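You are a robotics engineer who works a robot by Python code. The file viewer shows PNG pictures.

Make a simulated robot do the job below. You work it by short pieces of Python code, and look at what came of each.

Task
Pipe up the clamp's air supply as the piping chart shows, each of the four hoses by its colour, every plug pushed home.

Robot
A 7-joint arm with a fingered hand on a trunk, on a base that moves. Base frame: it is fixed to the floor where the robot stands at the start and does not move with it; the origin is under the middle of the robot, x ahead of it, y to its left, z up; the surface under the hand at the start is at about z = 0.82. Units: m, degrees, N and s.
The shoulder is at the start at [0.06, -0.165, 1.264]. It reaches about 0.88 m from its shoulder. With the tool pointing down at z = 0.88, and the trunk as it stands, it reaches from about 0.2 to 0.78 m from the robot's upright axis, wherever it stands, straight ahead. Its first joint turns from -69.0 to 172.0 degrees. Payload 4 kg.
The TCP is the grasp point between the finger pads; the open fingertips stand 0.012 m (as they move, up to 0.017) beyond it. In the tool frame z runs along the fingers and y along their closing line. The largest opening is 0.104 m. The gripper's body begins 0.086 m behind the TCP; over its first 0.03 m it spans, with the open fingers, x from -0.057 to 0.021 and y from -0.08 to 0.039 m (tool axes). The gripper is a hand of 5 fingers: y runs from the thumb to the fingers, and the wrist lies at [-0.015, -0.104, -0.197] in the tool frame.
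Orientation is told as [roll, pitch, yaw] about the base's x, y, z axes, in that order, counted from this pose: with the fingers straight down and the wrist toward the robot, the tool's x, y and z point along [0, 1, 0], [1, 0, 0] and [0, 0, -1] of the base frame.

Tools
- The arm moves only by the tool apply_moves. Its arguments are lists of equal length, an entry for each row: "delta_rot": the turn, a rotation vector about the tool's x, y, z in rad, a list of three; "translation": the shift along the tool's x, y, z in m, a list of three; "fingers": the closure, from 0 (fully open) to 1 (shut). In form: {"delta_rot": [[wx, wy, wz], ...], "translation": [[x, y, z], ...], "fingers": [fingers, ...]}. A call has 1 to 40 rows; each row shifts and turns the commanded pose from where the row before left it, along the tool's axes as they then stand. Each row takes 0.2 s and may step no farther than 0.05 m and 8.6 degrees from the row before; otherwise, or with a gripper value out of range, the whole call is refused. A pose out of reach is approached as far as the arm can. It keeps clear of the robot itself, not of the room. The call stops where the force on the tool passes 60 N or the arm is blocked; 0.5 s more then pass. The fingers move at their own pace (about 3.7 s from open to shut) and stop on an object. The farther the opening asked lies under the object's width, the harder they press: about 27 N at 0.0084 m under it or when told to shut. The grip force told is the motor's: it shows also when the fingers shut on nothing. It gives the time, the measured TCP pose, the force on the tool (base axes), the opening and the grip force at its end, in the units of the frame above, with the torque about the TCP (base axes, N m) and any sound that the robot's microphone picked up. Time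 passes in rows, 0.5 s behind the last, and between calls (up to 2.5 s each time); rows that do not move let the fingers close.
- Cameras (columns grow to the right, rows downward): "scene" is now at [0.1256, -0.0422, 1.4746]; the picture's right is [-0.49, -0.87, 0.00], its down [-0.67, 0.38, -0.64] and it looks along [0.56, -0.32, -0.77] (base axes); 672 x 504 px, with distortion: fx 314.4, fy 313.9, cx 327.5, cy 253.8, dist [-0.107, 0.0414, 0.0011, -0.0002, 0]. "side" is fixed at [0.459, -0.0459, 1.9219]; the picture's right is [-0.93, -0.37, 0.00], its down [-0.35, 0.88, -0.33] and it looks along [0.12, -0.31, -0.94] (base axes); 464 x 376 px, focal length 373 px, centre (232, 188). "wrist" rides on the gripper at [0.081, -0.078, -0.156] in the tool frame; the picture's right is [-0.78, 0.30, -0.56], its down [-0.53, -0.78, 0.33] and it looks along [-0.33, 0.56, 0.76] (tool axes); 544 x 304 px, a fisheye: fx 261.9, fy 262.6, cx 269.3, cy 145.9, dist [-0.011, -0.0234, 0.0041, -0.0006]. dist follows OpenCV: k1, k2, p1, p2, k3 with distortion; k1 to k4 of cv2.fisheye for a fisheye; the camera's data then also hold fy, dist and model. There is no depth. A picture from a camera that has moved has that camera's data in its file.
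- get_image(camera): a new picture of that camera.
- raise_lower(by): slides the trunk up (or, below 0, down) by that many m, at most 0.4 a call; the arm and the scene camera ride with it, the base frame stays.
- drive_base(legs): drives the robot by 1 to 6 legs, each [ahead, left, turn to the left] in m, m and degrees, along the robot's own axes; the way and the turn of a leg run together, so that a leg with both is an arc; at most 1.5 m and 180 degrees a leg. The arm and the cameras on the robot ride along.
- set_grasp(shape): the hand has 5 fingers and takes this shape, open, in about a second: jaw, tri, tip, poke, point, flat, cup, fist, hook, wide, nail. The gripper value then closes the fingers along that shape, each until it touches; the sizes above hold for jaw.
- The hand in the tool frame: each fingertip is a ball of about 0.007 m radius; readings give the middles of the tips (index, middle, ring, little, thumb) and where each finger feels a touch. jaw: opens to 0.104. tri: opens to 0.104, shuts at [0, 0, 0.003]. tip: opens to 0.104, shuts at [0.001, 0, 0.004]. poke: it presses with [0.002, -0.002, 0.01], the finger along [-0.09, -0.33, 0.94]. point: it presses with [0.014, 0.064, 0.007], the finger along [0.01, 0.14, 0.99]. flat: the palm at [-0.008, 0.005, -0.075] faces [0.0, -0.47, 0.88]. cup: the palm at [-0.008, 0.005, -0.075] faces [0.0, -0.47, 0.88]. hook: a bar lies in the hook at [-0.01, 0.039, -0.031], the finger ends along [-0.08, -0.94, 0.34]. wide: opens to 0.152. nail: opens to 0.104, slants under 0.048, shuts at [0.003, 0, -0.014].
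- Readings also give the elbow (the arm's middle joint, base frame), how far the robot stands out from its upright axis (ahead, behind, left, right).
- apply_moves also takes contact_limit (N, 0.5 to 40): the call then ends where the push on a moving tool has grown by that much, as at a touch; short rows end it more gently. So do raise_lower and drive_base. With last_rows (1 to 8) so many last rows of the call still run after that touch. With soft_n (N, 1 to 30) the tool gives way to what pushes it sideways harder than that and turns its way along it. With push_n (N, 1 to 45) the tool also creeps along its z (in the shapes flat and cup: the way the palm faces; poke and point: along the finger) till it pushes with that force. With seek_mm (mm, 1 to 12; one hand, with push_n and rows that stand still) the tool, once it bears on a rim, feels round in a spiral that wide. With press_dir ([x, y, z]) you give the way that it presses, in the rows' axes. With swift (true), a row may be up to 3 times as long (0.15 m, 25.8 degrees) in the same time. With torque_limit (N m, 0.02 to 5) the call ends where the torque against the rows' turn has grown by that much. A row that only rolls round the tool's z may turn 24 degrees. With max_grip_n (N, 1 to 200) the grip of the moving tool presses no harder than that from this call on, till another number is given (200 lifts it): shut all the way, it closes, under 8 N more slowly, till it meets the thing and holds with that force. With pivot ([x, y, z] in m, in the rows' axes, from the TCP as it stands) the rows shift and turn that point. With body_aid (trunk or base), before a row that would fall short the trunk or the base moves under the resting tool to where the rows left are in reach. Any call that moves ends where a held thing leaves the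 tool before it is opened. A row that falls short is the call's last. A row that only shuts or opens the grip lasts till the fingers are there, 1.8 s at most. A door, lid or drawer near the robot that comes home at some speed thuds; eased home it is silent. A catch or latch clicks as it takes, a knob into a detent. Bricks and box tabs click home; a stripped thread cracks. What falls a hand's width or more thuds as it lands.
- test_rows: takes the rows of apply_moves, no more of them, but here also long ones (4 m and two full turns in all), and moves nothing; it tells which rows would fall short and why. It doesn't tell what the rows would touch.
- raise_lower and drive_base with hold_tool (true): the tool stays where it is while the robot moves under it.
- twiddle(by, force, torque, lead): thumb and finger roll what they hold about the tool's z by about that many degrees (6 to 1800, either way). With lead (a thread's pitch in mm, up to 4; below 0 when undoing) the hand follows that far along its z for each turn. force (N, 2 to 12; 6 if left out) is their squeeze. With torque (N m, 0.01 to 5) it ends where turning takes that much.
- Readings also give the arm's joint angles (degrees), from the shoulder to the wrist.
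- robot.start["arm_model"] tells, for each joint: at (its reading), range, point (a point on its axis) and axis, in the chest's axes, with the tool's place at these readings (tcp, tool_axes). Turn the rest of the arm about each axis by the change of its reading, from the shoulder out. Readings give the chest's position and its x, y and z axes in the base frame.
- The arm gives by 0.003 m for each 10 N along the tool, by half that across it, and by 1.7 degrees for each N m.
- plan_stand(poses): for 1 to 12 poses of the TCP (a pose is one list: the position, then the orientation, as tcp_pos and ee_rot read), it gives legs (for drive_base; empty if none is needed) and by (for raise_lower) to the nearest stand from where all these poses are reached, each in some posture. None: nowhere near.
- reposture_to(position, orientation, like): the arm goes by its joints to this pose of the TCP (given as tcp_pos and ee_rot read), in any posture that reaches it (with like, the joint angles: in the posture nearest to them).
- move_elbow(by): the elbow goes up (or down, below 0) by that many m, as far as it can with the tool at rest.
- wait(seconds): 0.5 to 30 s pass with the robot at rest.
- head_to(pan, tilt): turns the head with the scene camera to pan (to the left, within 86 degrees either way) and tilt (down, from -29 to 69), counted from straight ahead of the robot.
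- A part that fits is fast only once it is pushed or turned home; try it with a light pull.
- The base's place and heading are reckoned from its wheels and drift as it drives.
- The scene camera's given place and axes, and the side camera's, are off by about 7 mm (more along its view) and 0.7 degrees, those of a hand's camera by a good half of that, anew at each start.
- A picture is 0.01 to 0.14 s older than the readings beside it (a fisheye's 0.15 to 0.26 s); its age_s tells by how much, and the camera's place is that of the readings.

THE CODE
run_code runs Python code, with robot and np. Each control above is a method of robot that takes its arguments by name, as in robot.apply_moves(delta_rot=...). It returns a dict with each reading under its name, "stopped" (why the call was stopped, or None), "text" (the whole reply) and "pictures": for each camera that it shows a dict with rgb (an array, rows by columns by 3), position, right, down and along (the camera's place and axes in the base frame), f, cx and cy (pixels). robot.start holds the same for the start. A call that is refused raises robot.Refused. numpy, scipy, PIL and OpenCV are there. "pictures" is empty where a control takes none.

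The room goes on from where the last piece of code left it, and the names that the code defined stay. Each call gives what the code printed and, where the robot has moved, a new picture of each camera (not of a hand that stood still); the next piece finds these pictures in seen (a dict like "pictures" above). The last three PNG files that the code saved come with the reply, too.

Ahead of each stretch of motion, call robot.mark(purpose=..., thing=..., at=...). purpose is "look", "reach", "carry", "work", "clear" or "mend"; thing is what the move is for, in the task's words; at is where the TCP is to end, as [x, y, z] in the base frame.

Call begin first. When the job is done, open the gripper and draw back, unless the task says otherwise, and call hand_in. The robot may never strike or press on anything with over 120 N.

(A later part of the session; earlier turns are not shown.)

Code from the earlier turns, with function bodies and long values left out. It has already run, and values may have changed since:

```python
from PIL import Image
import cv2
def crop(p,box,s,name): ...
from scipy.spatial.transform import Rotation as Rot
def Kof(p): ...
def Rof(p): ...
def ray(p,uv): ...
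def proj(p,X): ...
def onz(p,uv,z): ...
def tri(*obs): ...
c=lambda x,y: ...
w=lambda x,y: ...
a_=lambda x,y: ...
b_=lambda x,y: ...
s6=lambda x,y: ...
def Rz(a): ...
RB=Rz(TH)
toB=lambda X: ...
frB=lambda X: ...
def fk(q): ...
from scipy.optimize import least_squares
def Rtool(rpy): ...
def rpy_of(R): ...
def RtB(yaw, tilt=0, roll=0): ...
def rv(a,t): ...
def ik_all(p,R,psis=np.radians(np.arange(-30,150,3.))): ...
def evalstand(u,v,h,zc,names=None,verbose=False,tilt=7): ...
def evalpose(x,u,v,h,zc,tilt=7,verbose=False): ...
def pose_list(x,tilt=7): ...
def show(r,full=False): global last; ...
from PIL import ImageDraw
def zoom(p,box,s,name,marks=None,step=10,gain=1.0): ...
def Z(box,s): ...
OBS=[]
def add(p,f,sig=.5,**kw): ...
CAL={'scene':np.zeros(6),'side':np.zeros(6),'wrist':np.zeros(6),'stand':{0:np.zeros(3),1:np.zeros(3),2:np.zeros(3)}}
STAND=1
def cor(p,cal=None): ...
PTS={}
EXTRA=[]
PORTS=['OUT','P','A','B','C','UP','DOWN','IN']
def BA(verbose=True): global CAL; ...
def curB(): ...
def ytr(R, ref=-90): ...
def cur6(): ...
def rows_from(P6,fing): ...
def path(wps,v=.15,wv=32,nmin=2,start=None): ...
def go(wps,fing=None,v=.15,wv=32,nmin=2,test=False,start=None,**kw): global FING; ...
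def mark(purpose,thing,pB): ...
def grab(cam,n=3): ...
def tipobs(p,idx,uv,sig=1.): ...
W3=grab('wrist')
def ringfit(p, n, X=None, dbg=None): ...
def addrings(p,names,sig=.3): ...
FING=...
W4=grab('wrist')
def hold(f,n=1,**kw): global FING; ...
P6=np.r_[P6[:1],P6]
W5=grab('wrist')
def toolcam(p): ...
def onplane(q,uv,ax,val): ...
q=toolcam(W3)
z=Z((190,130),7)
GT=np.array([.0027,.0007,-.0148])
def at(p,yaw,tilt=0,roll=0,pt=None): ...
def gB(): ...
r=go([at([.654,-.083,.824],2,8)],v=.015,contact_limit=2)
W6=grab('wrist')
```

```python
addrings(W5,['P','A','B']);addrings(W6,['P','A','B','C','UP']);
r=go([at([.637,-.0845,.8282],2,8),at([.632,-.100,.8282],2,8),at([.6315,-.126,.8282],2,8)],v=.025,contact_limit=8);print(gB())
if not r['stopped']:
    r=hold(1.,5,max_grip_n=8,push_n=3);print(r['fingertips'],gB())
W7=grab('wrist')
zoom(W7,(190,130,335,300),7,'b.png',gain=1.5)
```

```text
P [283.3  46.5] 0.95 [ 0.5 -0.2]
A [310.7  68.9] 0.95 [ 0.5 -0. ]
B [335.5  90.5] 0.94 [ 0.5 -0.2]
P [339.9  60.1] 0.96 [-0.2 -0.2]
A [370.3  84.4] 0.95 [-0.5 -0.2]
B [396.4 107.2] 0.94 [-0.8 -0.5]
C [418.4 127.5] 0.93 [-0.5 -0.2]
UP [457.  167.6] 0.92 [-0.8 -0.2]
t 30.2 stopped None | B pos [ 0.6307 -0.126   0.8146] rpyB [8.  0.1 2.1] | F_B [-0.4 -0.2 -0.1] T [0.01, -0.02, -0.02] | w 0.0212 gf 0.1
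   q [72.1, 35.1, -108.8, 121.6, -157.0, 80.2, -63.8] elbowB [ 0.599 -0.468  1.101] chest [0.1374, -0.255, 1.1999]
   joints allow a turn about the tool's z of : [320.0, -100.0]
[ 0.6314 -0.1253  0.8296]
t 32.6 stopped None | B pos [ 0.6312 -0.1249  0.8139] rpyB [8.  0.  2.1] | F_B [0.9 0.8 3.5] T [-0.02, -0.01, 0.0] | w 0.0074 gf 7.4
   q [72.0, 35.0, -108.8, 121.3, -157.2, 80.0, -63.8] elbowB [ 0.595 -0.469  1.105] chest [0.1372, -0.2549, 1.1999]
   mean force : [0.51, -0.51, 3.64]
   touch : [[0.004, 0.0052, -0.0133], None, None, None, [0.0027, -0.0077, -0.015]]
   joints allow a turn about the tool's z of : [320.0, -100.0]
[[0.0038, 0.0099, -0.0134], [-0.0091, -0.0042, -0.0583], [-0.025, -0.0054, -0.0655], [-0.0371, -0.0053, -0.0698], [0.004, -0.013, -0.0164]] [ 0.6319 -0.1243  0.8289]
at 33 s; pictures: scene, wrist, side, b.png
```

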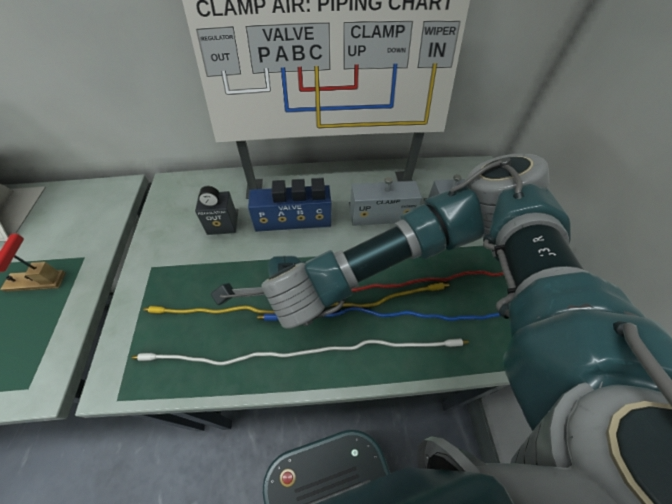

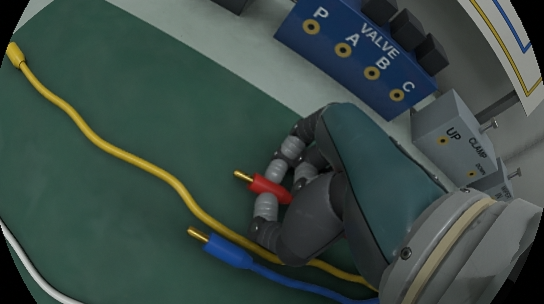

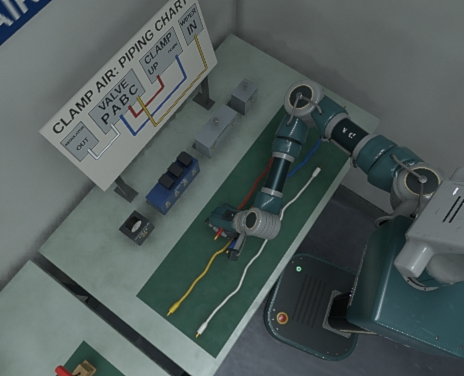

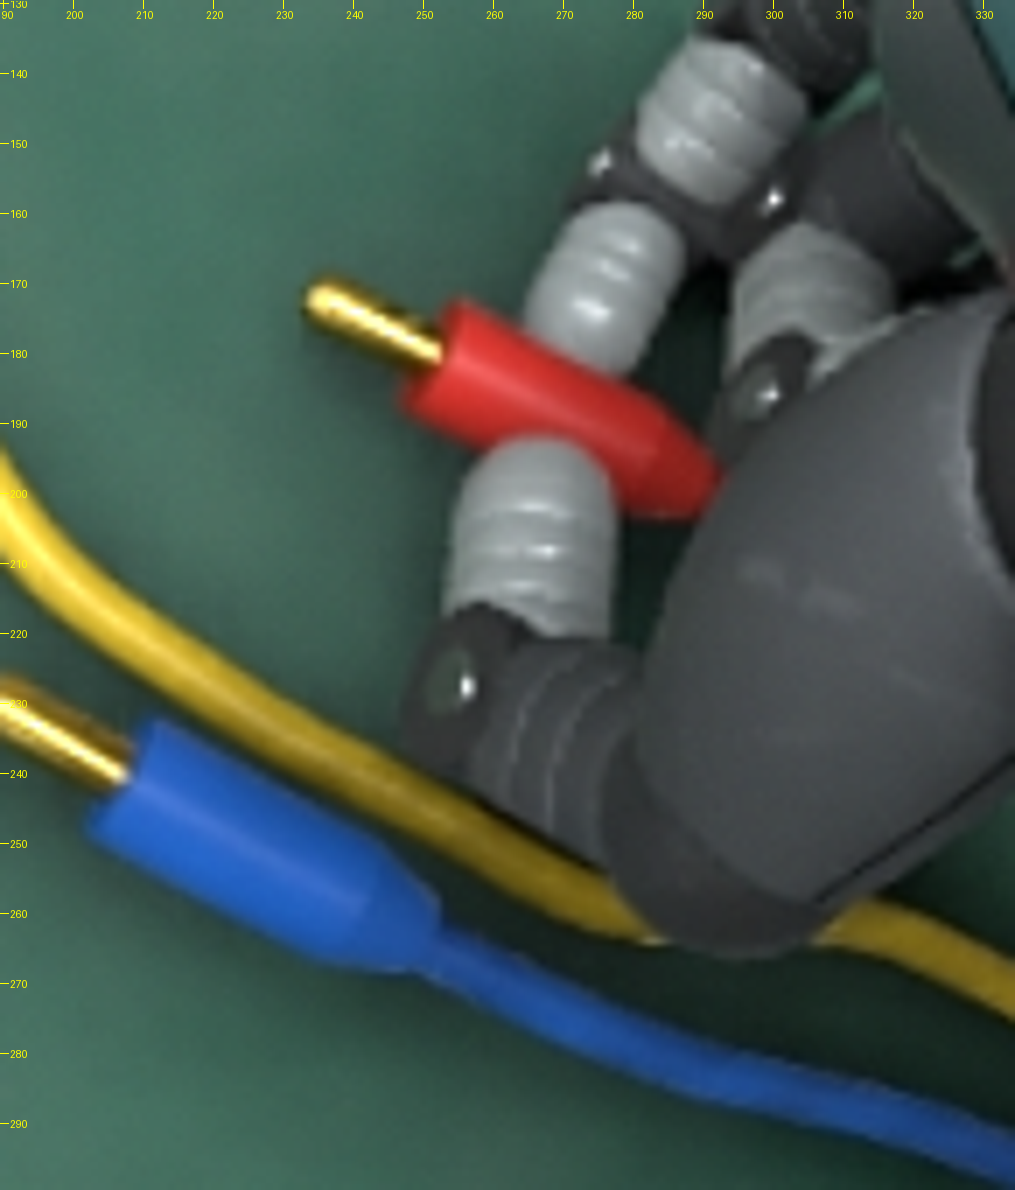

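```python
addrings(W7,['P','A','B','C','UP','DOWN']);
mark('carry','red hose plug to valve port B',at([.76,-.179,.859],-90,8))
r=hold(1.,2,max_grip_n=18);print(r['fingertips'])
if r['grip_width']>.005:
    r=go([at([.634,-.127,.845],-3,8),at([.665,-.150,.862],-35,8)],v=.07,wv=25);print(r['fingertips'])
W8=grab('wrist')
zoom(W8,(190,130,335,300),7,'b.png',gain=1.5)
```

```text
P [310.7  26.4] 0.95 [ 0.2 -0.8]
A [342.5  49.7] 0.95 [ 0.2 -0.8]
B [371.3  72.8] 0.95 [ 0.5 -0.8]
C [396.3  94.9] 0.94 [ 0.8 -0.8]
UP [442.3 140.2] 0.94 [ 1.5 -0.5]
DOWN [471.1 173.5] 0.91 [ 2. -0.]
t 33.4 stopped None | B pos [ 0.6313 -0.125   0.8138] rpyB [8.  0.  2.1] | F_B [ 0.3 -0.1  2.8] T [0.01, 0.03, 0.0] | w 0.0069 gf 18.0
   q [72.0, 35.0, -108.9, 121.3, -157.2, 80.0, -63.8] elbowB [ 0.595 -0.469  1.105] chest [0.1371, -0.2549, 1.1999]
   mean force : [0.37, 0.34, 2.91]
   touch : [[0.0034, 0.0052, -0.0131], None, None, None, [0.0028, -0.0066, -0.0149]]
   joints allow a turn about the tool's z of : [320.0, -100.0]
[[0.0037, 0.009, -0.0146], [-0.008, -0.0025, -0.0595], [-0.0248, -0.0032, -0.0648], [-0.0365, -0.005, -0.0693], [0.0031, -0.012, -0.0163]]
t 35.9 stopped None | B pos [ 0.6635 -0.1505  0.8444] rpyB [  8.    0.  -34.9] | F_B [ 1.   0.2 -1.4] T [0.02, -0.04, 0.04] | w 0.0061 gf 17.7
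   q [78.9, 27.9, -107.9, 115.5, -137.9, 99.3, -35.0] elbowB [ 0.619 -0.427  1.135] chest [0.1378, -0.2546, 1.1998]
   touch : [[0.0025, 0.0054, -0.0112], None, None, None, [0.0022, -0.0067, -0.0141]]
   joints allow a turn about the tool's z of : [280.0, -120.0]
[[0.0033, 0.0089, -0.0132], [-0.008, -0.0025, -0.0595], [-0.0248, -0.0032, -0.0648], [-0.0365, -0.005, -0.0693], [0.0024, -0.0121, -0.0159]]
at 36 s; pictures: scene, wrist, side, b.png
```

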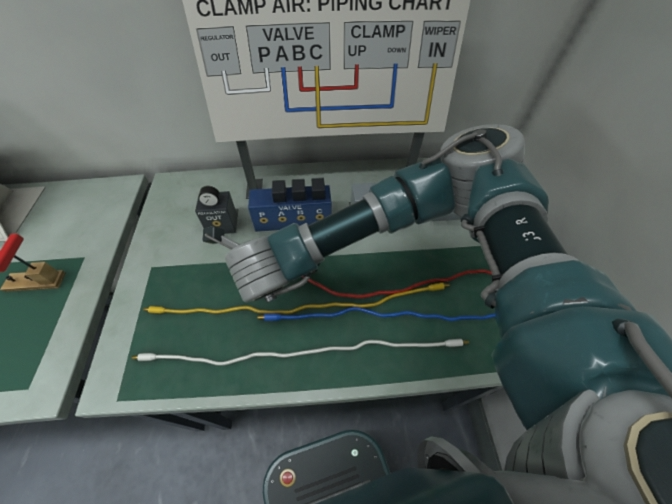

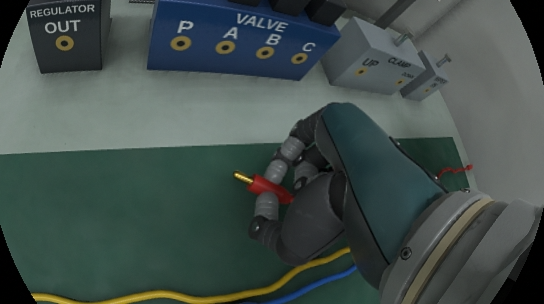

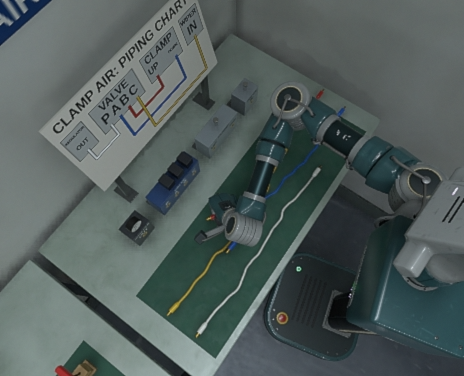

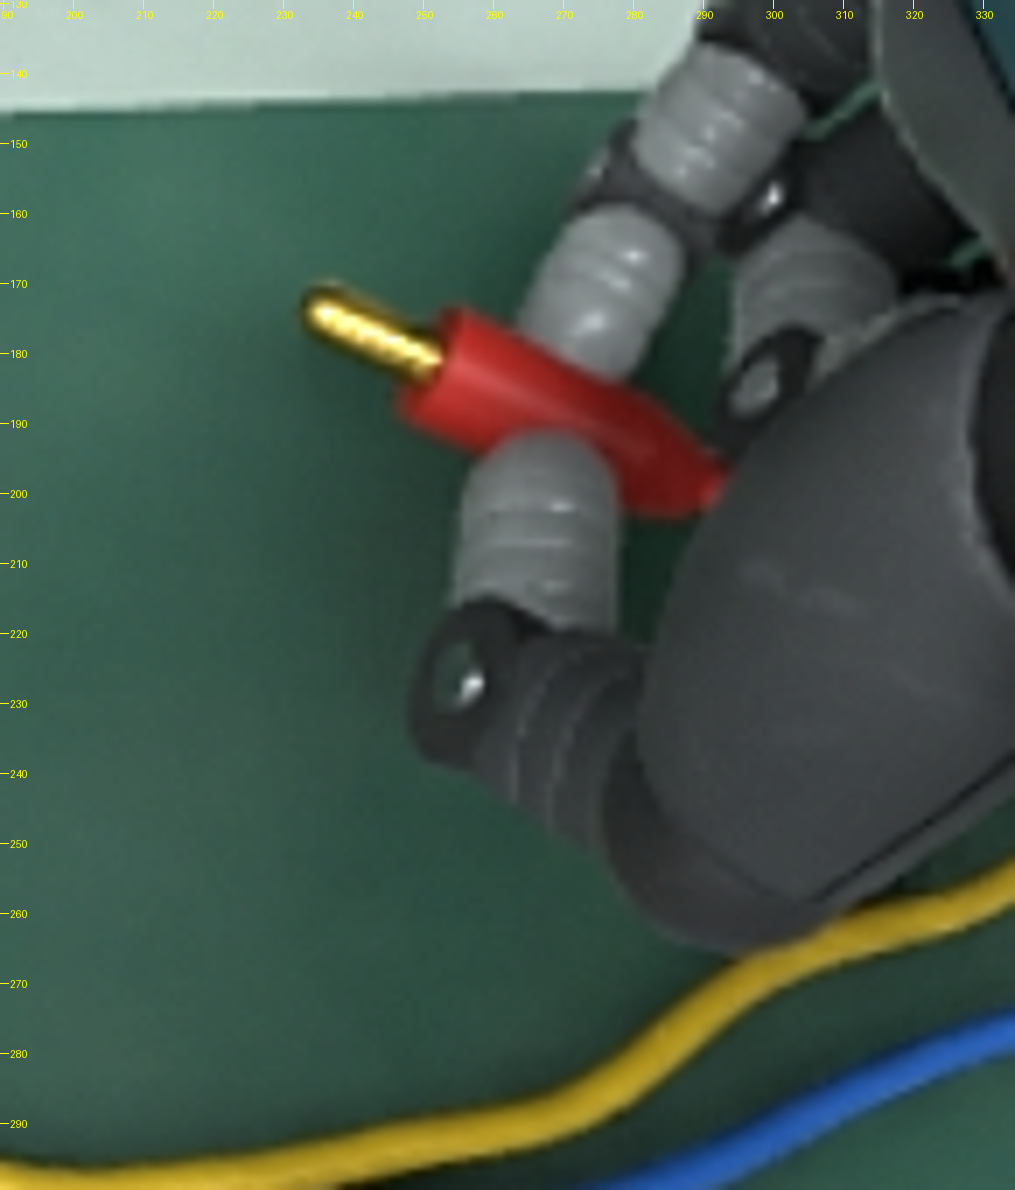

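```python
addrings(W8,PORTS);S8=grab('scene');addrings(S8,['P','A','B','C','UP','DOWN'],.25)
BA(PORTS)
from scipy.ndimage import map_coordinates
from scipy.spatial import ConvexHull
SHAPE=np.array([.0142,.0027,.0065,.0245,.032,.004])  # nose len, nose r, body r, cylinder len, total len, tail r
def frame(yaw,pit):
    a=np.array([np.cos(pit)*np.cos(yaw),np.cos(pit)*np.sin(yaw),np.sin(pit)]);b=np.array([-np.sin(yaw),np.cos(yaw),0]);return a,b,np.cross(a,b)
def outline(q,x,sh,smin=-1,skip=None):
    # silhouette sample points (bench frame) and outward normals, x = shoulder centre + yaw + pitch
    S=x[:3];a,b,c_=frame(x[3],x[4]);C=toB(q['position']);L,rn,rb,Lc,Lt,rt=sh
    d=C-S;e1=d-a*(d@a);e1/=np.linalg.norm(e1);e2=np.cross(a,e1);P=[];N=[]
    for sg in(1,-1):
        for s in np.linspace(.35,.8,5):P.append(S+a*s*L+sg*e2*rn);N.append(sg*e2)
        for s in np.linspace(.06,.97,14):
            if skip and skip[0]<s*.0245<skip[1]: continue
            P.append(S-a*s*Lc+sg*e2*rb);N.append(sg*e2)
        for s in np.linspace(.25,.9,4):P.append(S-a*(Lc+s*(Lt-Lc))+sg*e2*(rb+s*(rt-rb)));N.append(sg*e2-.3*a)
        for t in np.radians([38,46,54,62]):
            P.append(S+rb*(sg*e2*np.sin(t)-np.sign(d@a)*e1*np.cos(t)));N.append(a)
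    Tc=S+a*(L-rn);v=(C-Tc)/np.linalg.norm(C-Tc);f1=a-v*(a@v);f1/=np.linalg.norm(f1)
    for t in np.radians(np.linspace(-70,70,9)):
        n=f1*np.cos(t)+e2*np.sin(t);P.append(Tc+rn*n);N.append(n)
    P=np.array(P);N=np.array(N);uv=proj(q,frB(P));n2=proj(q,frB(P+N*.0005))-uv
    return uv,n2/np.linalg.norm(n2,axis=1)[:,None]
def edges(p,uv,n,rng):
    lab=cv2.cvtColor(p['rgb'].astype(np.float32)/255,cv2.COLOR_RGB2Lab)*[.35,1,1]
    t=np.arange(-rng-.5,rng+.51,.125);XY=uv[:,None]+t[None,:,None]*n[:,None]
    v=np.stack([map_coordinates(lab[...,k],[XY[...,1],XY[...,0]],order=3,mode='nearest') for k in range(3)],-1)
    g=np.linalg.norm(v[:,8:]-v[:,:-8],axis=-1);t=t[4:-4];i=(g*np.exp(-.5*(t/(1.5*rng))**2)).argmax(1)
    return uv+t[i][:,None]*n,np.clip(g.max(1)/6,0,1)
def plugfit(p,x0,prior,shape=False,skip=None,rngs=(4,3,2,1.5,1.5)):
    q=cor(p);x=np.r_[x0,SHAPE] if shape else np.array(x0,float)
    for rng in rngs:
        uv,n=outline(q,x[:5],x[5:] if shape else SHAPE,skip=skip);E,wt=edges(p,uv,n,rng)
        def f(y):
            u2,_=outline(q,y[:5],y[5:] if shape else SHAPE,skip=skip)
            return np.r_[((u2-E)*n).sum(1)*wt/.4,prior(y),(y[5:]-SHAPE)/.002 if shape else []]
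        s=least_squares(f,x,loss='cauchy',f_scale=1.5,x_scale=np.r_[[.001]*3,.03,.03,[.001]*(len(x)-5)]);x=s.x
    uv,n=outline(q,x[:5],x[5:] if shape else SHAPE,skip=skip)
    return x,uv,np.median(np.abs(((uv-E)*n).sum(1)))
def view(p,uv,s=9,half=45,gain=1.5):
    c0=np.round(np.mean(np.reshape(uv,(-1,2)),0)).astype(int);box=(c0[0]-half,c0[1]-half*3//4,c0[0]+half,c0[1]+half*3//4);im=zoom(p,box,s,None,gain=gain);d=ImageDraw.Draw(im)
    for m in np.reshape(uv,(-1,2)):
        X=(m[0]-box[0]+.5)*s;Y=(m[1]-box[1]+.5)*s;d.ellipse([X-1,Y-1,X+1,Y+1],fill='cyan')
    return im
def tile(ims,name,cols=2):
    W=max(i.width for i in ims);H=max(i.height for i in ims);o=Image.new('RGB',(W*min(cols,len(ims)),H*(-(-len(ims)//cols))))
    for k,i in enumerate(ims):o.paste(i,(k%cols*W,k//cols*H))
    o.save(name)
ZP=.8268
flat=lambda y:[(y[2]-ZP)/.0001,y[4]/.002]
ims=[]
for p,S in((W5,(.6286,-.1089)),(W4,(.5755,-.0984)),(W3,(.5755,-.0984)),(W7,(.575,-.0984))):
    x,uv,e=plugfit(p,[*S,ZP,np.pi/2,0],flat,shape=True);print(x,e);ims.append(view(p,uv,6))
tile(ims,'a.png')
```

```text
OUT [63.9 43. ] 0.97 [-4.2  1.8]
P [180.2  43. ] 0.96 [-2.2  0.2]
A [224.9  47. ] 0.95 [-2.2 -0. ]
B [264.7  52.4] 0.95 [-2.2 -0.8]
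C [298.9  58. ] 0.93 [-2.2 -1. ]
UP [360.5  71.2] 0.89 [-3.8 -2.2]
DOWN [399.4  81.6] 0.82 [-7. -3.]
IN [426.3  89.7] 0.73 [-9.  -3.8]
P [263.3 220. ] 0.78 [-0.  -0.8]
A [281.9 218.7] 0.77 [-0.  -0.5]
B [300.6 217.5] 0.77 [-0.  -0.5]
C [319.3 216.6] 0.77 [-0. -1.]
UP [362.9 215. ] 0.1 [ 2.5 -4.8]
DOWN [403.  212.9] 0.19 [ 9.  -4.8]
scene rms 0.27 []
side rms 0.32 [('yRt', array([ 0.2, -1.1]))]
wrist rms 0.18 []
scene rms 0.39 [('matFL', array([0.4, 1.8]))]
wrist rms 0.43 [('OUT', array([ 1.3, -0. ])), ('bLt', array([0.2, 1.3]))]
wrist rms 0.49 [('OUT', array([ 1.3, -0. ])), ('UP', array([-1.1,  0.4]))]
scene rms 0.26 []
wrist rms 0.31 []
wrist rms 0.62 []
wrist rms 0.64 []
wrist rms 0.3 []
wrist rms 0.54 []
wrist rms 0.27 []
scene rms 0.09 []
extra [ 0.5 -3.6  0.1 -2.7  0.7 -2.5]
extra [0.5]
{'scene': array([-0.0031,  0.0006,  0.0036,  0.0095,  0.0026,  0.0052]), 'side': array([-0.0002, -0.0011,  0.0014, -0.0017,  0.0062,  0.0012]), 'wrist': array([ 0.0022,  0.0014, -0.0145,  0.0003,  0.0052,  0.0008]), 'stand': {1: array([0., 0., 0.]), 0: array([-0.0013, -0.0036, -0.0043]), 2: array([-0.,  0.,  0.])}}
A [ 0.795  -0.1373  0.8598] [0.7 0.7 1. ]
B [ 0.7947 -0.1795  0.8599] [0.7 0.8 1. ]
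C [ 0.7945 -0.2219  0.8599] [0.7 0.8 1. ]
DOWN [ 0.7938 -0.4247  0.8603] [1.  1.3 1.1]
IN [ 0.7932 -0.5324  0.8599] [1.2 1.9 1.1]
OUT [0.7958 0.0123 0.8598] [0.9 0.8 1.1]
P [ 0.7952 -0.095   0.8596] [0.7 0.7 1. ]
UP [ 0.7942 -0.3242  0.8604] [0.8 1.  1.1]
[ 0.6262 -0.1101  0.8268  1.598   0.      0.0137  0.0012  0.0063  0.024   0.032   0.0038] 0.09811905015598377
[ 0.5733 -0.1     0.8268  1.5138 -0.      0.0137  0.0007  0.0064  0.0246  0.032   0.0043] 0.1170491633713959
[ 0.5732 -0.0982  0.8268  1.5113 -0.      0.0135  0.0007  0.0065  0.0244  0.0319  0.0042] 0.10540886528869708
[ 0.5742 -0.0995  0.8268  1.506   0.      0.0143  0.0026  0.0067  0.0234  0.0318  0.0041] 0.11187077795673132
at 36 s; pictures: a.png
```

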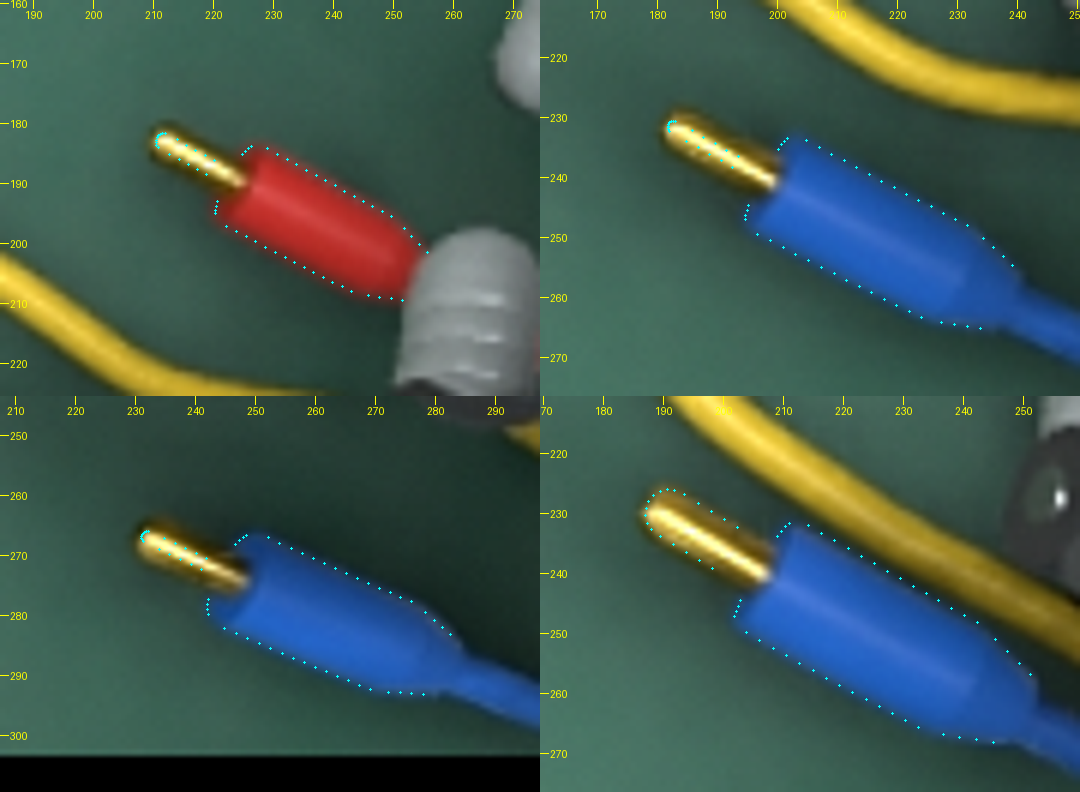

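```python
from scipy.sparse import lil_matrix
for k in('scene','side','wrist'): CAL[k]=np.r_[CAL[k][:6],0,0,0,0]
def cor(p,cal=None,dp=None):
    cal=cal or CAL;x=cal[p['cam']];R=Rof(p);pos=p['position']+R@x[:3];R=R@Rot.from_rotvec(x[3:6]).as_matrix()
    if dp is not None: pos=pos+dp[:3];R=Rot.from_rotvec(dp[3:]).as_matrix()@R
    s=0 if p['cam']=='side' else p.get('stand',STAND)
    d=cal['stand'][s];c0=np.array([.135,-.25,0]);Rd=Rz(d[2]);pos=Rd@(pos-c0)+c0+[d[0],d[1],0];R=Rd@R
    q=dict(p);q.update(position=pos,right=R[:,0],down=R[:,1],along=R[:,2],f=p['f']*(1+x[6]),fy=p.get('fy',p['f'])*(1+x[6]),cx=p['cx']+x[7]*300,cy=p['cy']+x[8]*300)
    if 'dist' in p: q['dist']=np.array(p['dist'],float).copy();q['dist'][0]+=x[9]
    return q
def BA(verbose=True):
    global CAL
    names=sorted({o[1] for o in OBS if sum(k[1]==o[1] for k in OBS)>1})
    X0=[PTS[n] if n in PTS else tri(*[(cor(o[0]),o[2]) for o in OBS if o[1]==n])[0] for n in names]
    pics={}
    for o in OBS:
        if o[1] in names: pics.setdefault(id(o[0]),(o[0],[]))[1].append(o)
    pics=list(pics.values());npx=len(pics);n0=36+6*npx
    free=[s for s in (0,1,2) if s!=STAND]
    def unpack(x): return {'scene':x[:10],'side':x[10:20],'wrist':x[20:30],'stand':{STAND:np.zeros(3),free[0]:x[30:33],free[1]:x[33:36]}},x[36:n0].reshape(-1,6),dict(zip(names,x[n0:].reshape(-1,3)))
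    def f(x,rep=False):
        cal,DP,X=unpack(x);r=[]
        for (p,os_),dp in zip(pics,DP):
            e=proj(cor(p,cal,dp),[X[o[1]] for o in os_]).reshape(-1,2)-[o[2] for o in os_]
            r.append((e/np.array([o[3] for o in os_])[:,None]).ravel())
            if rep: print(p['cam'],'rms',np.sqrt((e**2).mean()).round(2),(toB(dp[:3])*1000).round(1),np.degrees(dp[3:]).round(2),[(o[1],ee.round(1)) for o,ee in zip(os_,e) if np.abs(ee).max()>.9])
        a=np.radians(.5);ii=[.01,.005,.005,.005]
        r+=[x[:10]/([.005,.005,.008,a,a,a]+ii),x[10:20]/([.005,.005,.008,a,a,a]+ii),x[20:30]/([.003,.003,.006,a*.6,a*.6,a*.6]+ii),x[30:36]/([.004,.004,.006]*2),(DP/([.0007]*3+[.002]*3)).ravel()]
        zt=np.array([X[n][2] for n in ['matFL','matNL','matFR','matNR','regBL','valBL','valBR','clBL']]);r.append((zt-zt.mean())/.001)
        zp=np.array([X[n][2] for n in names if n[0] in 'ywrb' and n[1] in 'LR' and len(n)==3]);r.append((zp-zt.mean()-.0065)/.001)
        Pp=toB([X[n] for n in PORTS]);r.append((Pp[:,2]-Pp[:,2].mean())/.0005);r.append((Pp[:,0]-np.polyval(np.polyfit(Pp[:,1],Pp[:,0],1),Pp[:,1]))/.0005)
        for g in EXTRA:
            e=np.ravel(g(cal,X));r.append(e)
            if rep:print('extra',e.round(1))
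        return np.concatenate(r)
    x0=np.r_[CAL['scene'],CAL['side'],CAL['wrist'],CAL['stand'][free[0]],CAL['stand'][free[1]],np.zeros(6*npx),np.ravel(X0)]
    s=least_squares(f,x0,loss='soft_l1',f_scale=2,x_scale=.003,max_nfev=10)
    CAL,DP,X=unpack(s.x);PTS.update(X)
    sg=np.sqrt(np.diag(np.linalg.inv(s.jac.T@s.jac)))[n0:].reshape(-1,3)
    if verbose:
        f(s.x,True);print(CAL)
        for n,g in zip(names,sg):
            if verbose is True or n in verbose: print(n,toB(X[n]),(g*1000).round(1))
BA(PORTS+['valBL'])
def edges(p,uv,n,rng):
    f=p['rgb'].astype(np.float32)+6;s=f.sum(-1,keepdims=True);lab=np.concatenate([f/s*150,np.log(s)*8],-1)
    t=np.arange(-rng-.5,rng+.51,.125);XY=uv[:,None]+t[None,:,None]*n[:,None]
    v=np.stack([map_coordinates(lab[...,k],[XY[...,1],XY[...,0]],order=3,mode='nearest') for k in range(4)],-1)
    g=np.linalg.norm(v[:,8:]-v[:,:-8],axis=-1);t=t[4:-4];i=(g*np.exp(-.5*(t/(1.5*rng))**2)).argmax(1)
    return uv+t[i][:,None]*n,np.clip(g.max(1)/6,0,1)
ims=[];shs=[]
for p,S in((W5,(.6286,-.1089)),(W4,(.5755,-.0984)),(W3,(.5755,-.0984)),(W7,(.575,-.0984))):
    x,uv,e=plugfit(p,[*S,ZP,np.pi/2,0],flat,shape=True);print(x,e);ims.append(view(p,uv,6));shs.append(x[5:])
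tile(ims,'a.png')
```

```text
scene rms 0.22 [-0.  0. -0.] [-0.    0.01  0.02] []
side rms 0.29 [ 0. -0.  0.] [-0.    0.01 -0.  ] [('yRt', array([ 0.3, -1. ]))]
wrist rms 0.17 [ 0.  -0.1  0.1] [-0.04 -0.03 -0.03] []
scene rms 0.37 [ 0.   0.1 -0.1] [ 0.01 -0.01 -0.02] [('matFL', array([0.6, 1.7]))]
wrist rms 0.29 [-0.2 -0.4  0.5] [-0.11 -0.01 -0.07] []
wrist rms 0.24 [ 0.6 -0.1 -0.6] [ 0.08 -0.02 -0.07] []
scene rms 0.1 [0. 0. 0.] [ 0.   -0.01  0.  ] []
wrist rms 0.14 [ 0.2 -0.4 -0.2] [0.01 0.04 0.02] []
wrist rms 0.07 [ 0.1  0.7 -0.1] [ 0.11 -0.02  0.04] []
wrist rms 0.05 [-0.2 -0.5 -0. ] [-0.03  0.02 -0.07] []
wrist rms 0.06 [ 0.3  0.1 -0.1] [ 0.02 -0.01  0.05] []
wrist rms 0.06 [-0.3 -0.1  0.3] [-0.02 -0.01 -0.09] []
wrist rms 0.09 [-0.6  1.1  0.2] [-0.03  0.03  0.3 ] []
scene rms 0.05 [ 0.1 -0.   0. ] [-0.01 -0.02 -0.01] []
extra [ 0.1 -1.4 -0.1 -0.4  0.1  0.4]
extra [0.]
{'scene': array([-0.0017, -0.0005,  0.0065,  0.009 , -0.0003,  0.0043, -0.0009, -0.0006,  0.0007,  0.0004]), 'side': array([-0.0009, -0.0014,  0.001 , -0.0014,  0.0039,  0.0004,  0.0016, -0.001 ,  0.0004, -0.    ]), 'wrist': array([ 0.003 , -0.0001, -0.0114,  0.0032,  0.0033,  0.0003, -0.0024,  0.0009, -0.0021, -0.0009]), 'stand': {1: array([0., 0., 0.]), 0: array([-0.0013, -0.0043, -0.0033]), 2: array([0., 0., 0.])}}
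A [ 0.7975 -0.1371  0.8583] [1.2 1.1 1.4]
B [ 0.7975 -0.1795  0.8584] [1.2 1.2 1.4]
C [ 0.7975 -0.2218  0.8583] [1.2 1.4 1.4]
DOWN [ 0.7974 -0.4252  0.8586] [1.7 2.5 1.4]
IN [ 0.7976 -0.5324  0.8584] [2.1 3.4 1.4]
OUT [0.7976 0.0131 0.8583] [1.4 1.2 1.4]
P [ 0.7976 -0.0948  0.8583] [1.2 1.1 1.4]
UP [ 0.7975 -0.3244  0.8586] [1.4 1.9 1.4]
valBL [ 0.7975 -0.0678  0.8205] [1.4 1.1 0.9]
[ 0.6283 -0.1097  0.8268  1.595  -0.      0.0145  0.0027  0.0064  0.0241  0.032   0.0041] 0.1215348277644577
[ 0.5758 -0.0998  0.8268  1.5118 -0.      0.0143  0.0029  0.0068  0.0253  0.0322  0.0045] 0.11122061491500958
[ 0.5759 -0.0977  0.8268  1.497   0.      0.0141  0.0008  0.0071  0.024   0.0303  0.0041] 0.16782117790220683
[ 0.5761 -0.0992  0.8268  1.5632 -0.      0.0145  0.0019  0.0072  0.0237  0.0328  0.0063] 0.28595510050048245
at 36 s; pictures: a.png
```

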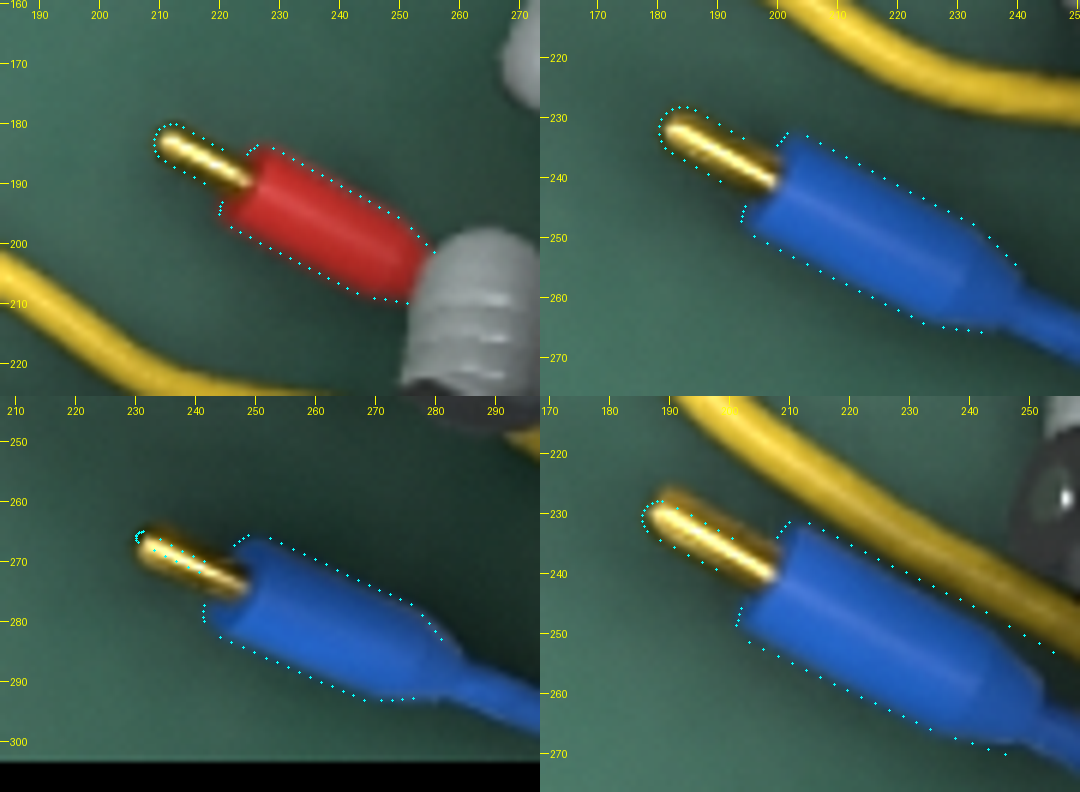

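```python
SHAPE=np.array([.0142,.0027,.0065,.0243,.032,.0041])
def edges(p,uv,n,rng,isnose=None):
    f=p['rgb'].astype(np.float32)+6;s=f.sum(-1,keepdims=True);ch=((f[...,0]-.5*f[...,1]-.5*f[...,2])/s[...,0])*150
    lab=cv2.cvtColor(p['rgb'].astype(np.float32)/255,cv2.COLOR_RGB2Lab)*[.35,1,1]
    t=np.arange(-rng-.5,rng+.51,.125);XY=uv[:,None]+t[None,:,None]*n[:,None]
    sm=lambda im:map_coordinates(im,[XY[...,1],XY[...,0]],order=3,mode='nearest')
    v=np.stack([sm(lab[...,k]) for k in range(3)],-1);g=np.linalg.norm(v[:,8:]-v[:,:-8],axis=-1)
    v2=sm(ch);g2=np.maximum(v2[:,:-8]-v2[:,8:],0)
    N=len(uv);h=(N-9)//2;idx=np.r_[0:5,h:h+5,N-9:N];g[idx]=g2[idx]
    t=t[4:-4];i=(g*np.exp(-.5*(t/(1.5*rng))**2)).argmax(1)
    return uv+t[i][:,None]*n,np.clip(g.max(1)/6,0,1)
def inhand(p,tilt=8,back=.015,pw=.15,touch=None):
    # plug pose in the tool frame from one wrist picture plus the fingertip readings
    pB=toB(p['tcp']);R=RB.T@p['Rt'];i,t=p['tips'][0],p['tips'][4];m=i+(t-i)*.47+[0,0,.001];M=pB+R@m
    a=R@np.array([np.cos(np.radians(tilt)),0,np.sin(np.radians(tilt))]);x0=np.r_[M+a*back,np.arctan2(a[1],a[0]),np.arcsin(a[2])]
    def prior(y):
        aa=frame(y[3],y[4])[0];d=M-y[:3];d=d-aa*(d@aa);return np.r_[d/.001,(y[3:5]-x0[3:5])/pw]
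    x,uv,e=plugfit(p,x0,prior,skip=(back-.008,back+.007),rngs=(6,5,4,3,2,1.5,1.5))
    aa=frame(x[3],x[4])[0];S=R.T@(x[:3]-pB);A=R.T@aa
    print('shoulder(tool)',S,'axis(tool)',A,'grip behind shoulder',round((x[:3]-M)@aa,4),'| B: nose',x[:3]+aa*SHAPE[0],'yaw,pitch',np.degrees(x[3:5]).round(1),'err',round(e,2))
    return S,A,view(p,uv,6)
ims=[inhand(W7)[2],inhand(W8)[2]]
r=go([at([.695,-.165,.86],-62,8),at([.712,-.181,.8595],-90,8)],v=.07,wv=28);print(r['fingertips'])
W9=grab('wrist');S9=grab('scene');S_,A_,im=inhand(W9);ims.append(im)
d=addrings(W9,['P','A','B','C']);Image.fromarray(d).save('c.png')
def plugpts(S,A):
    p,R=curB();return frB([p+R@(S+A*s) for s in (SHAPE[0],0,-SHAPE[3])])
ims.append(view(S9,proj(cor(S9),plugpts(S_,A_)),12,22));tile(ims,'a.png')
```

```text
shoulder(tool) [ 0.0156 -0.0001 -0.0071] axis(tool) [0.9729 0.0293 0.2295] grip behind shoulder 0.013 | B: nose [ 0.6305 -0.0963  0.8218] yaw,pitch [90.4 -5.3] err 0.13
shoulder(tool) [ 0.0168 -0.001  -0.0091] axis(tool) [ 0.9861 -0.0374  0.1618] grip behind shoulder 0.0144 | B: nose [ 0.6792 -0.1254  0.8554] yaw,pitch [57.2 -1.3] err 0.12
t 39.0 stopped None | B pos [ 0.7116 -0.1793  0.8455] rpyB [  7.9   0.3 -90.1] | F_B [-1.1 -0.6  0.1] T [0.02, -0.01, 0.04] | w 0.006 gf 17.6
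   q [88.4, 17.2, -115.6, 89.1, -99.8, 100.5, 0.5] elbowB [ 0.625 -0.36   1.179] chest [0.1398, -0.2536, 1.1981]
   touch : [[0.0021, 0.0047, -0.0115], None, None, None, [0.0035, -0.0075, -0.0142]]
   joints allow a turn about the tool's z of : [190.0, -160.0]
[[0.004, 0.0094, -0.0127], [-0.008, -0.0025, -0.0595], [-0.0248, -0.0032, -0.0648], [-0.0365, -0.005, -0.0693], [0.0024, -0.0121, -0.0159]]
shoulder(tool) [ 0.0174 -0.0011 -0.0081] axis(tool) [ 0.9903 -0.0655  0.1228] grip behind shoulder 0.0147 | B: nose [ 0.7419 -0.1774  0.8561] yaw,pitch [3.7 0.8] err 0.12
P [106.  243.9] 0.78 [ 0.8 -8.2]
A [135.6 184.7] 0.75 [-1. -7.]
B [166.4 132.2] 0.73 [-2.2 -5.2]
C [193.8  90.7] 0.7 [-2.2 -3.5]
at 43 s; pictures: scene, wrist, side, c.png, a.png
```

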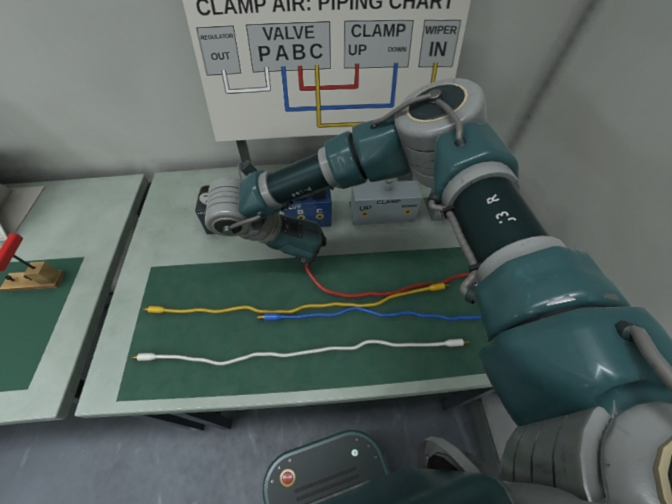

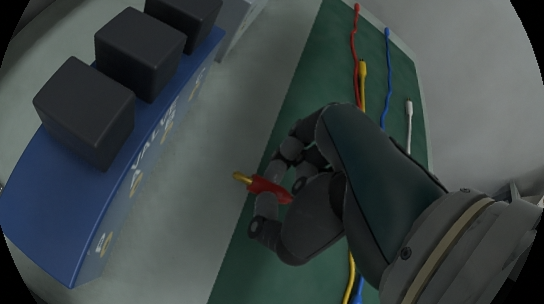

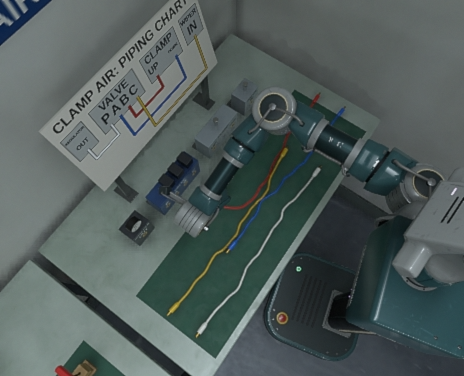

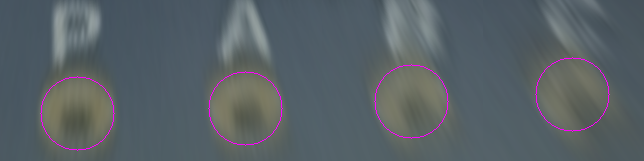

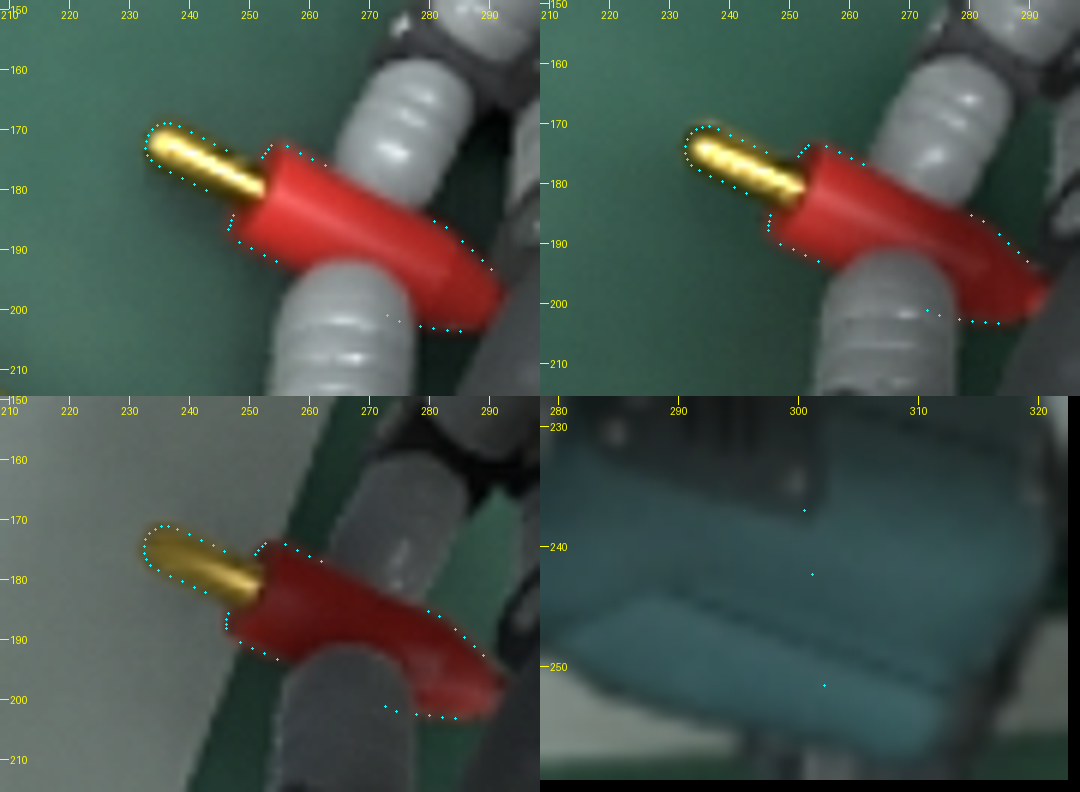

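```python
def inhand(p,tilt=8,back=.015,pw=.06,yaw0=0):
    pB=toB(p['tcp']);R=RB.T@p['Rt'];i,t=p['tips'][0],p['tips'][4];m=i+(t-i)*.49+[0,0,.002];M=pB+R@m
    a=R@np.array([np.cos(np.radians(tilt)),np.radians(yaw0),np.sin(np.radians(tilt))]);a/=np.linalg.norm(a);x0=np.r_[M+a*back,np.arctan2(a[1],a[0]),np.arcsin(a[2])]
    vd=toB(cor(p)['position'])-M;vd-=a*(vd@a);vd/=np.linalg.norm(vd)
    def prior(y):
        aa=frame(y[3],y[4])[0];d=M-y[:3];d=d-aa*(d@aa);return np.r_[d/.002,d@vd/.0002,(y[3:5]-x0[3:5])/pw]
    x,uv,e=plugfit(p,x0,prior,skip=(back-.008,back+.007),rngs=(6,5,4,3,2,1.5,1.5))
    aa=frame(x[3],x[4])[0];S=R.T@(x[:3]-pB);A=R.T@aa
    print('shoulder(tool)',S,'axis(tool)',A,'grip behind shoulder',round((x[:3]-M)@aa,4),'| B: nose',x[:3]+aa*SHAPE[0],'yaw,pitch',np.degrees(x[3:5]).round(1),'err',round(e,2))
    return S,A,view(p,uv,6)
inhand(W7);inhand(W8);S_,A_,im=inhand(W9)
NOSE=S_+A_*SHAPE[0]
def align(A,roll=0):
    s=least_squares(lambda x:RtB(x[0],x[1],roll)@A-[1,0,0],[-90,8]);return s.x[0],s.x[1],roll
def noseB():
    p,R=curB();return p+R@NOSE
ori=align(A_);print(ori)
port=np.array([.7968,-.1787,.8584])
r=go([at(port+[-.007,0,0],*ori,pt=NOSE)],v=.06);print('nose-port',noseB()-port)
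W10=grab('wrist');S_,A_,im2=inhand(W10);tile([im,im2],'a.png')
```

```text
shoulder(tool) [ 0.0167 -0.0017 -0.0103] axis(tool) [0.985  0.0018 0.1726] grip behind shoulder 0.0131 | B: nose [ 0.6284 -0.0957  0.826 ] yaw,pitch [92.  -1.9] err 0.23
shoulder(tool) [ 0.0173 -0.0017 -0.0106] axis(tool) [ 0.9891 -0.0466  0.1398] grip behind shoulder 0.0146 | B: nose [ 0.6786 -0.1247  0.8573] yaw,pitch [57.8 -0. ] err 0.13
shoulder(tool) [ 0.0184 -0.0024 -0.0107] axis(tool) [ 0.9925 -0.079   0.0928] grip behind shoulder 0.0153 | B: nose [ 0.7425 -0.1759  0.8593] yaw,pitch [4.4 2.6] err 0.13
(np.float64(-94.53059832938234), np.float64(5.341241444366533), 0)
t 47.9 stopped None | B pos [ 0.7588 -0.1811  0.8449] rpyB [  5.5   0.1 -94.3] | F_B [ 0.6 -0.3 -0.9] T [-0.02, -0.01, 0.02] | w 0.0063 gf 17.4
   q [87.4, 14.9, -114.5, 75.1, -97.6, 100.6, -8.5] elbowB [ 0.629 -0.347  1.178] chest [0.1401, -0.2537, 1.198]
   touch : [[0.0023, 0.0042, -0.012], None, None, None, [0.0021, -0.0079, -0.0143]]
   joints allow a turn about the tool's z of : [190.0, -150.0]
nose-port [-0.0064 -0.0012 -0.001 ]
shoulder(tool) [ 0.0154 -0.0041 -0.0133] axis(tool) [ 0.9785 -0.1676 -0.1204] grip behind shoulder 0.0123 | B: nose [ 0.7869 -0.1767  0.8626] yaw,pitch [ 5.6 12.4] err 0.37
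at 50 s; pictures: scene, wrist, side, a.png
```

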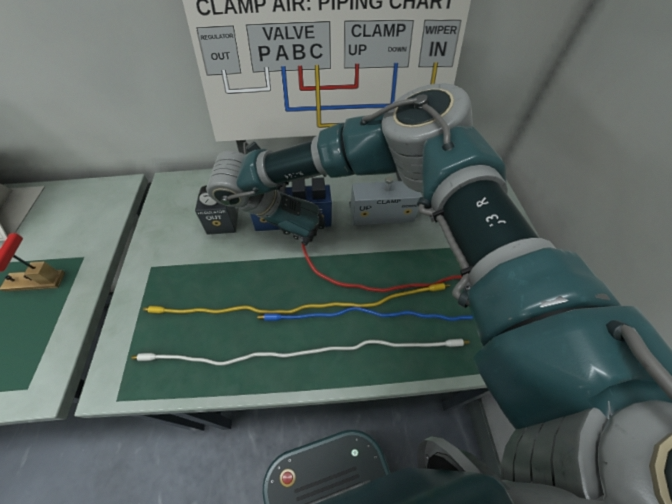

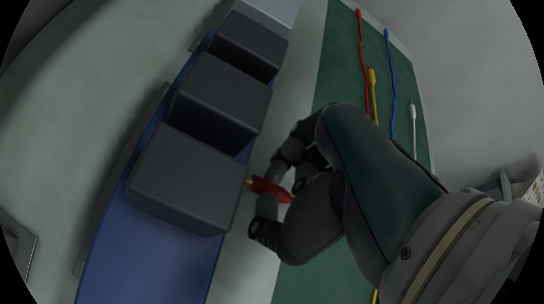

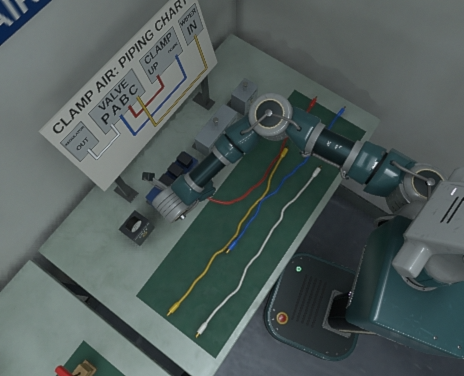

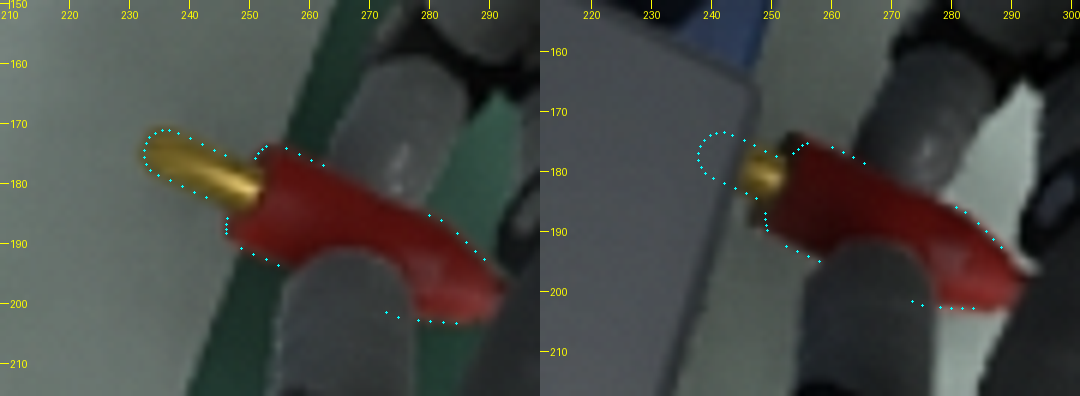

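```python
mark('work','red hose plug into valve port B',at(port+[.014,0,0],*ori,pt=NOSE))
r=go([at(port+[-.002,-.0002,-.0002],*ori,pt=NOSE),at(port+[.016,-.0002,-.0002],*ori,pt=NOSE)],v=.01,contact_limit=4);print('nose-port',noseB()-port,r['fingertips'])
W11=grab('wrist');zoom(W11,(225,145,315,235),8,'a.png',gain=2.2)
```

```text
t 53.1 stopped stopped in row 8: the force on the tool changed by as much as was asked; the commanded pose now lies on the row's line, as far along as the tool got | B pos [ 0.7673 -0.1804  0.8464] rpyB [  5.   -0.4 -94.7] | F_B [-2.2 -0.6 -0.8] T [0.01, -0.02, -0.01] | w 0.006 gf 18.3
   q [87.3, 13.9, -114.4, 72.1, -97.2, 101.1, -10.5] elbowB [ 0.627 -0.34   1.173] chest [0.1395, -0.2537, 1.198]
   touch : [[0.0014, 0.0038, -0.0118], None, None, None, [0.0021, -0.0079, -0.0139]]
   joints allow a turn about the tool's z of : [190.0, -150.0]
   stopped in row 8 : the force on the tool changed by as much as was asked; the commanded pose now lies on the row's line, as far along as the tool got
nose-port [ 0.0022 -0.0006  0.0002] [[0.0042, 0.0081, -0.0137], [-0.008, -0.0025, -0.0595], [-0.0248, -0.0032, -0.0648], [-0.0365, -0.005, -0.0693], [0.0025, -0.0121, -0.0155]]
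at 53 s; pictures: scene, wrist, side, a.png
```

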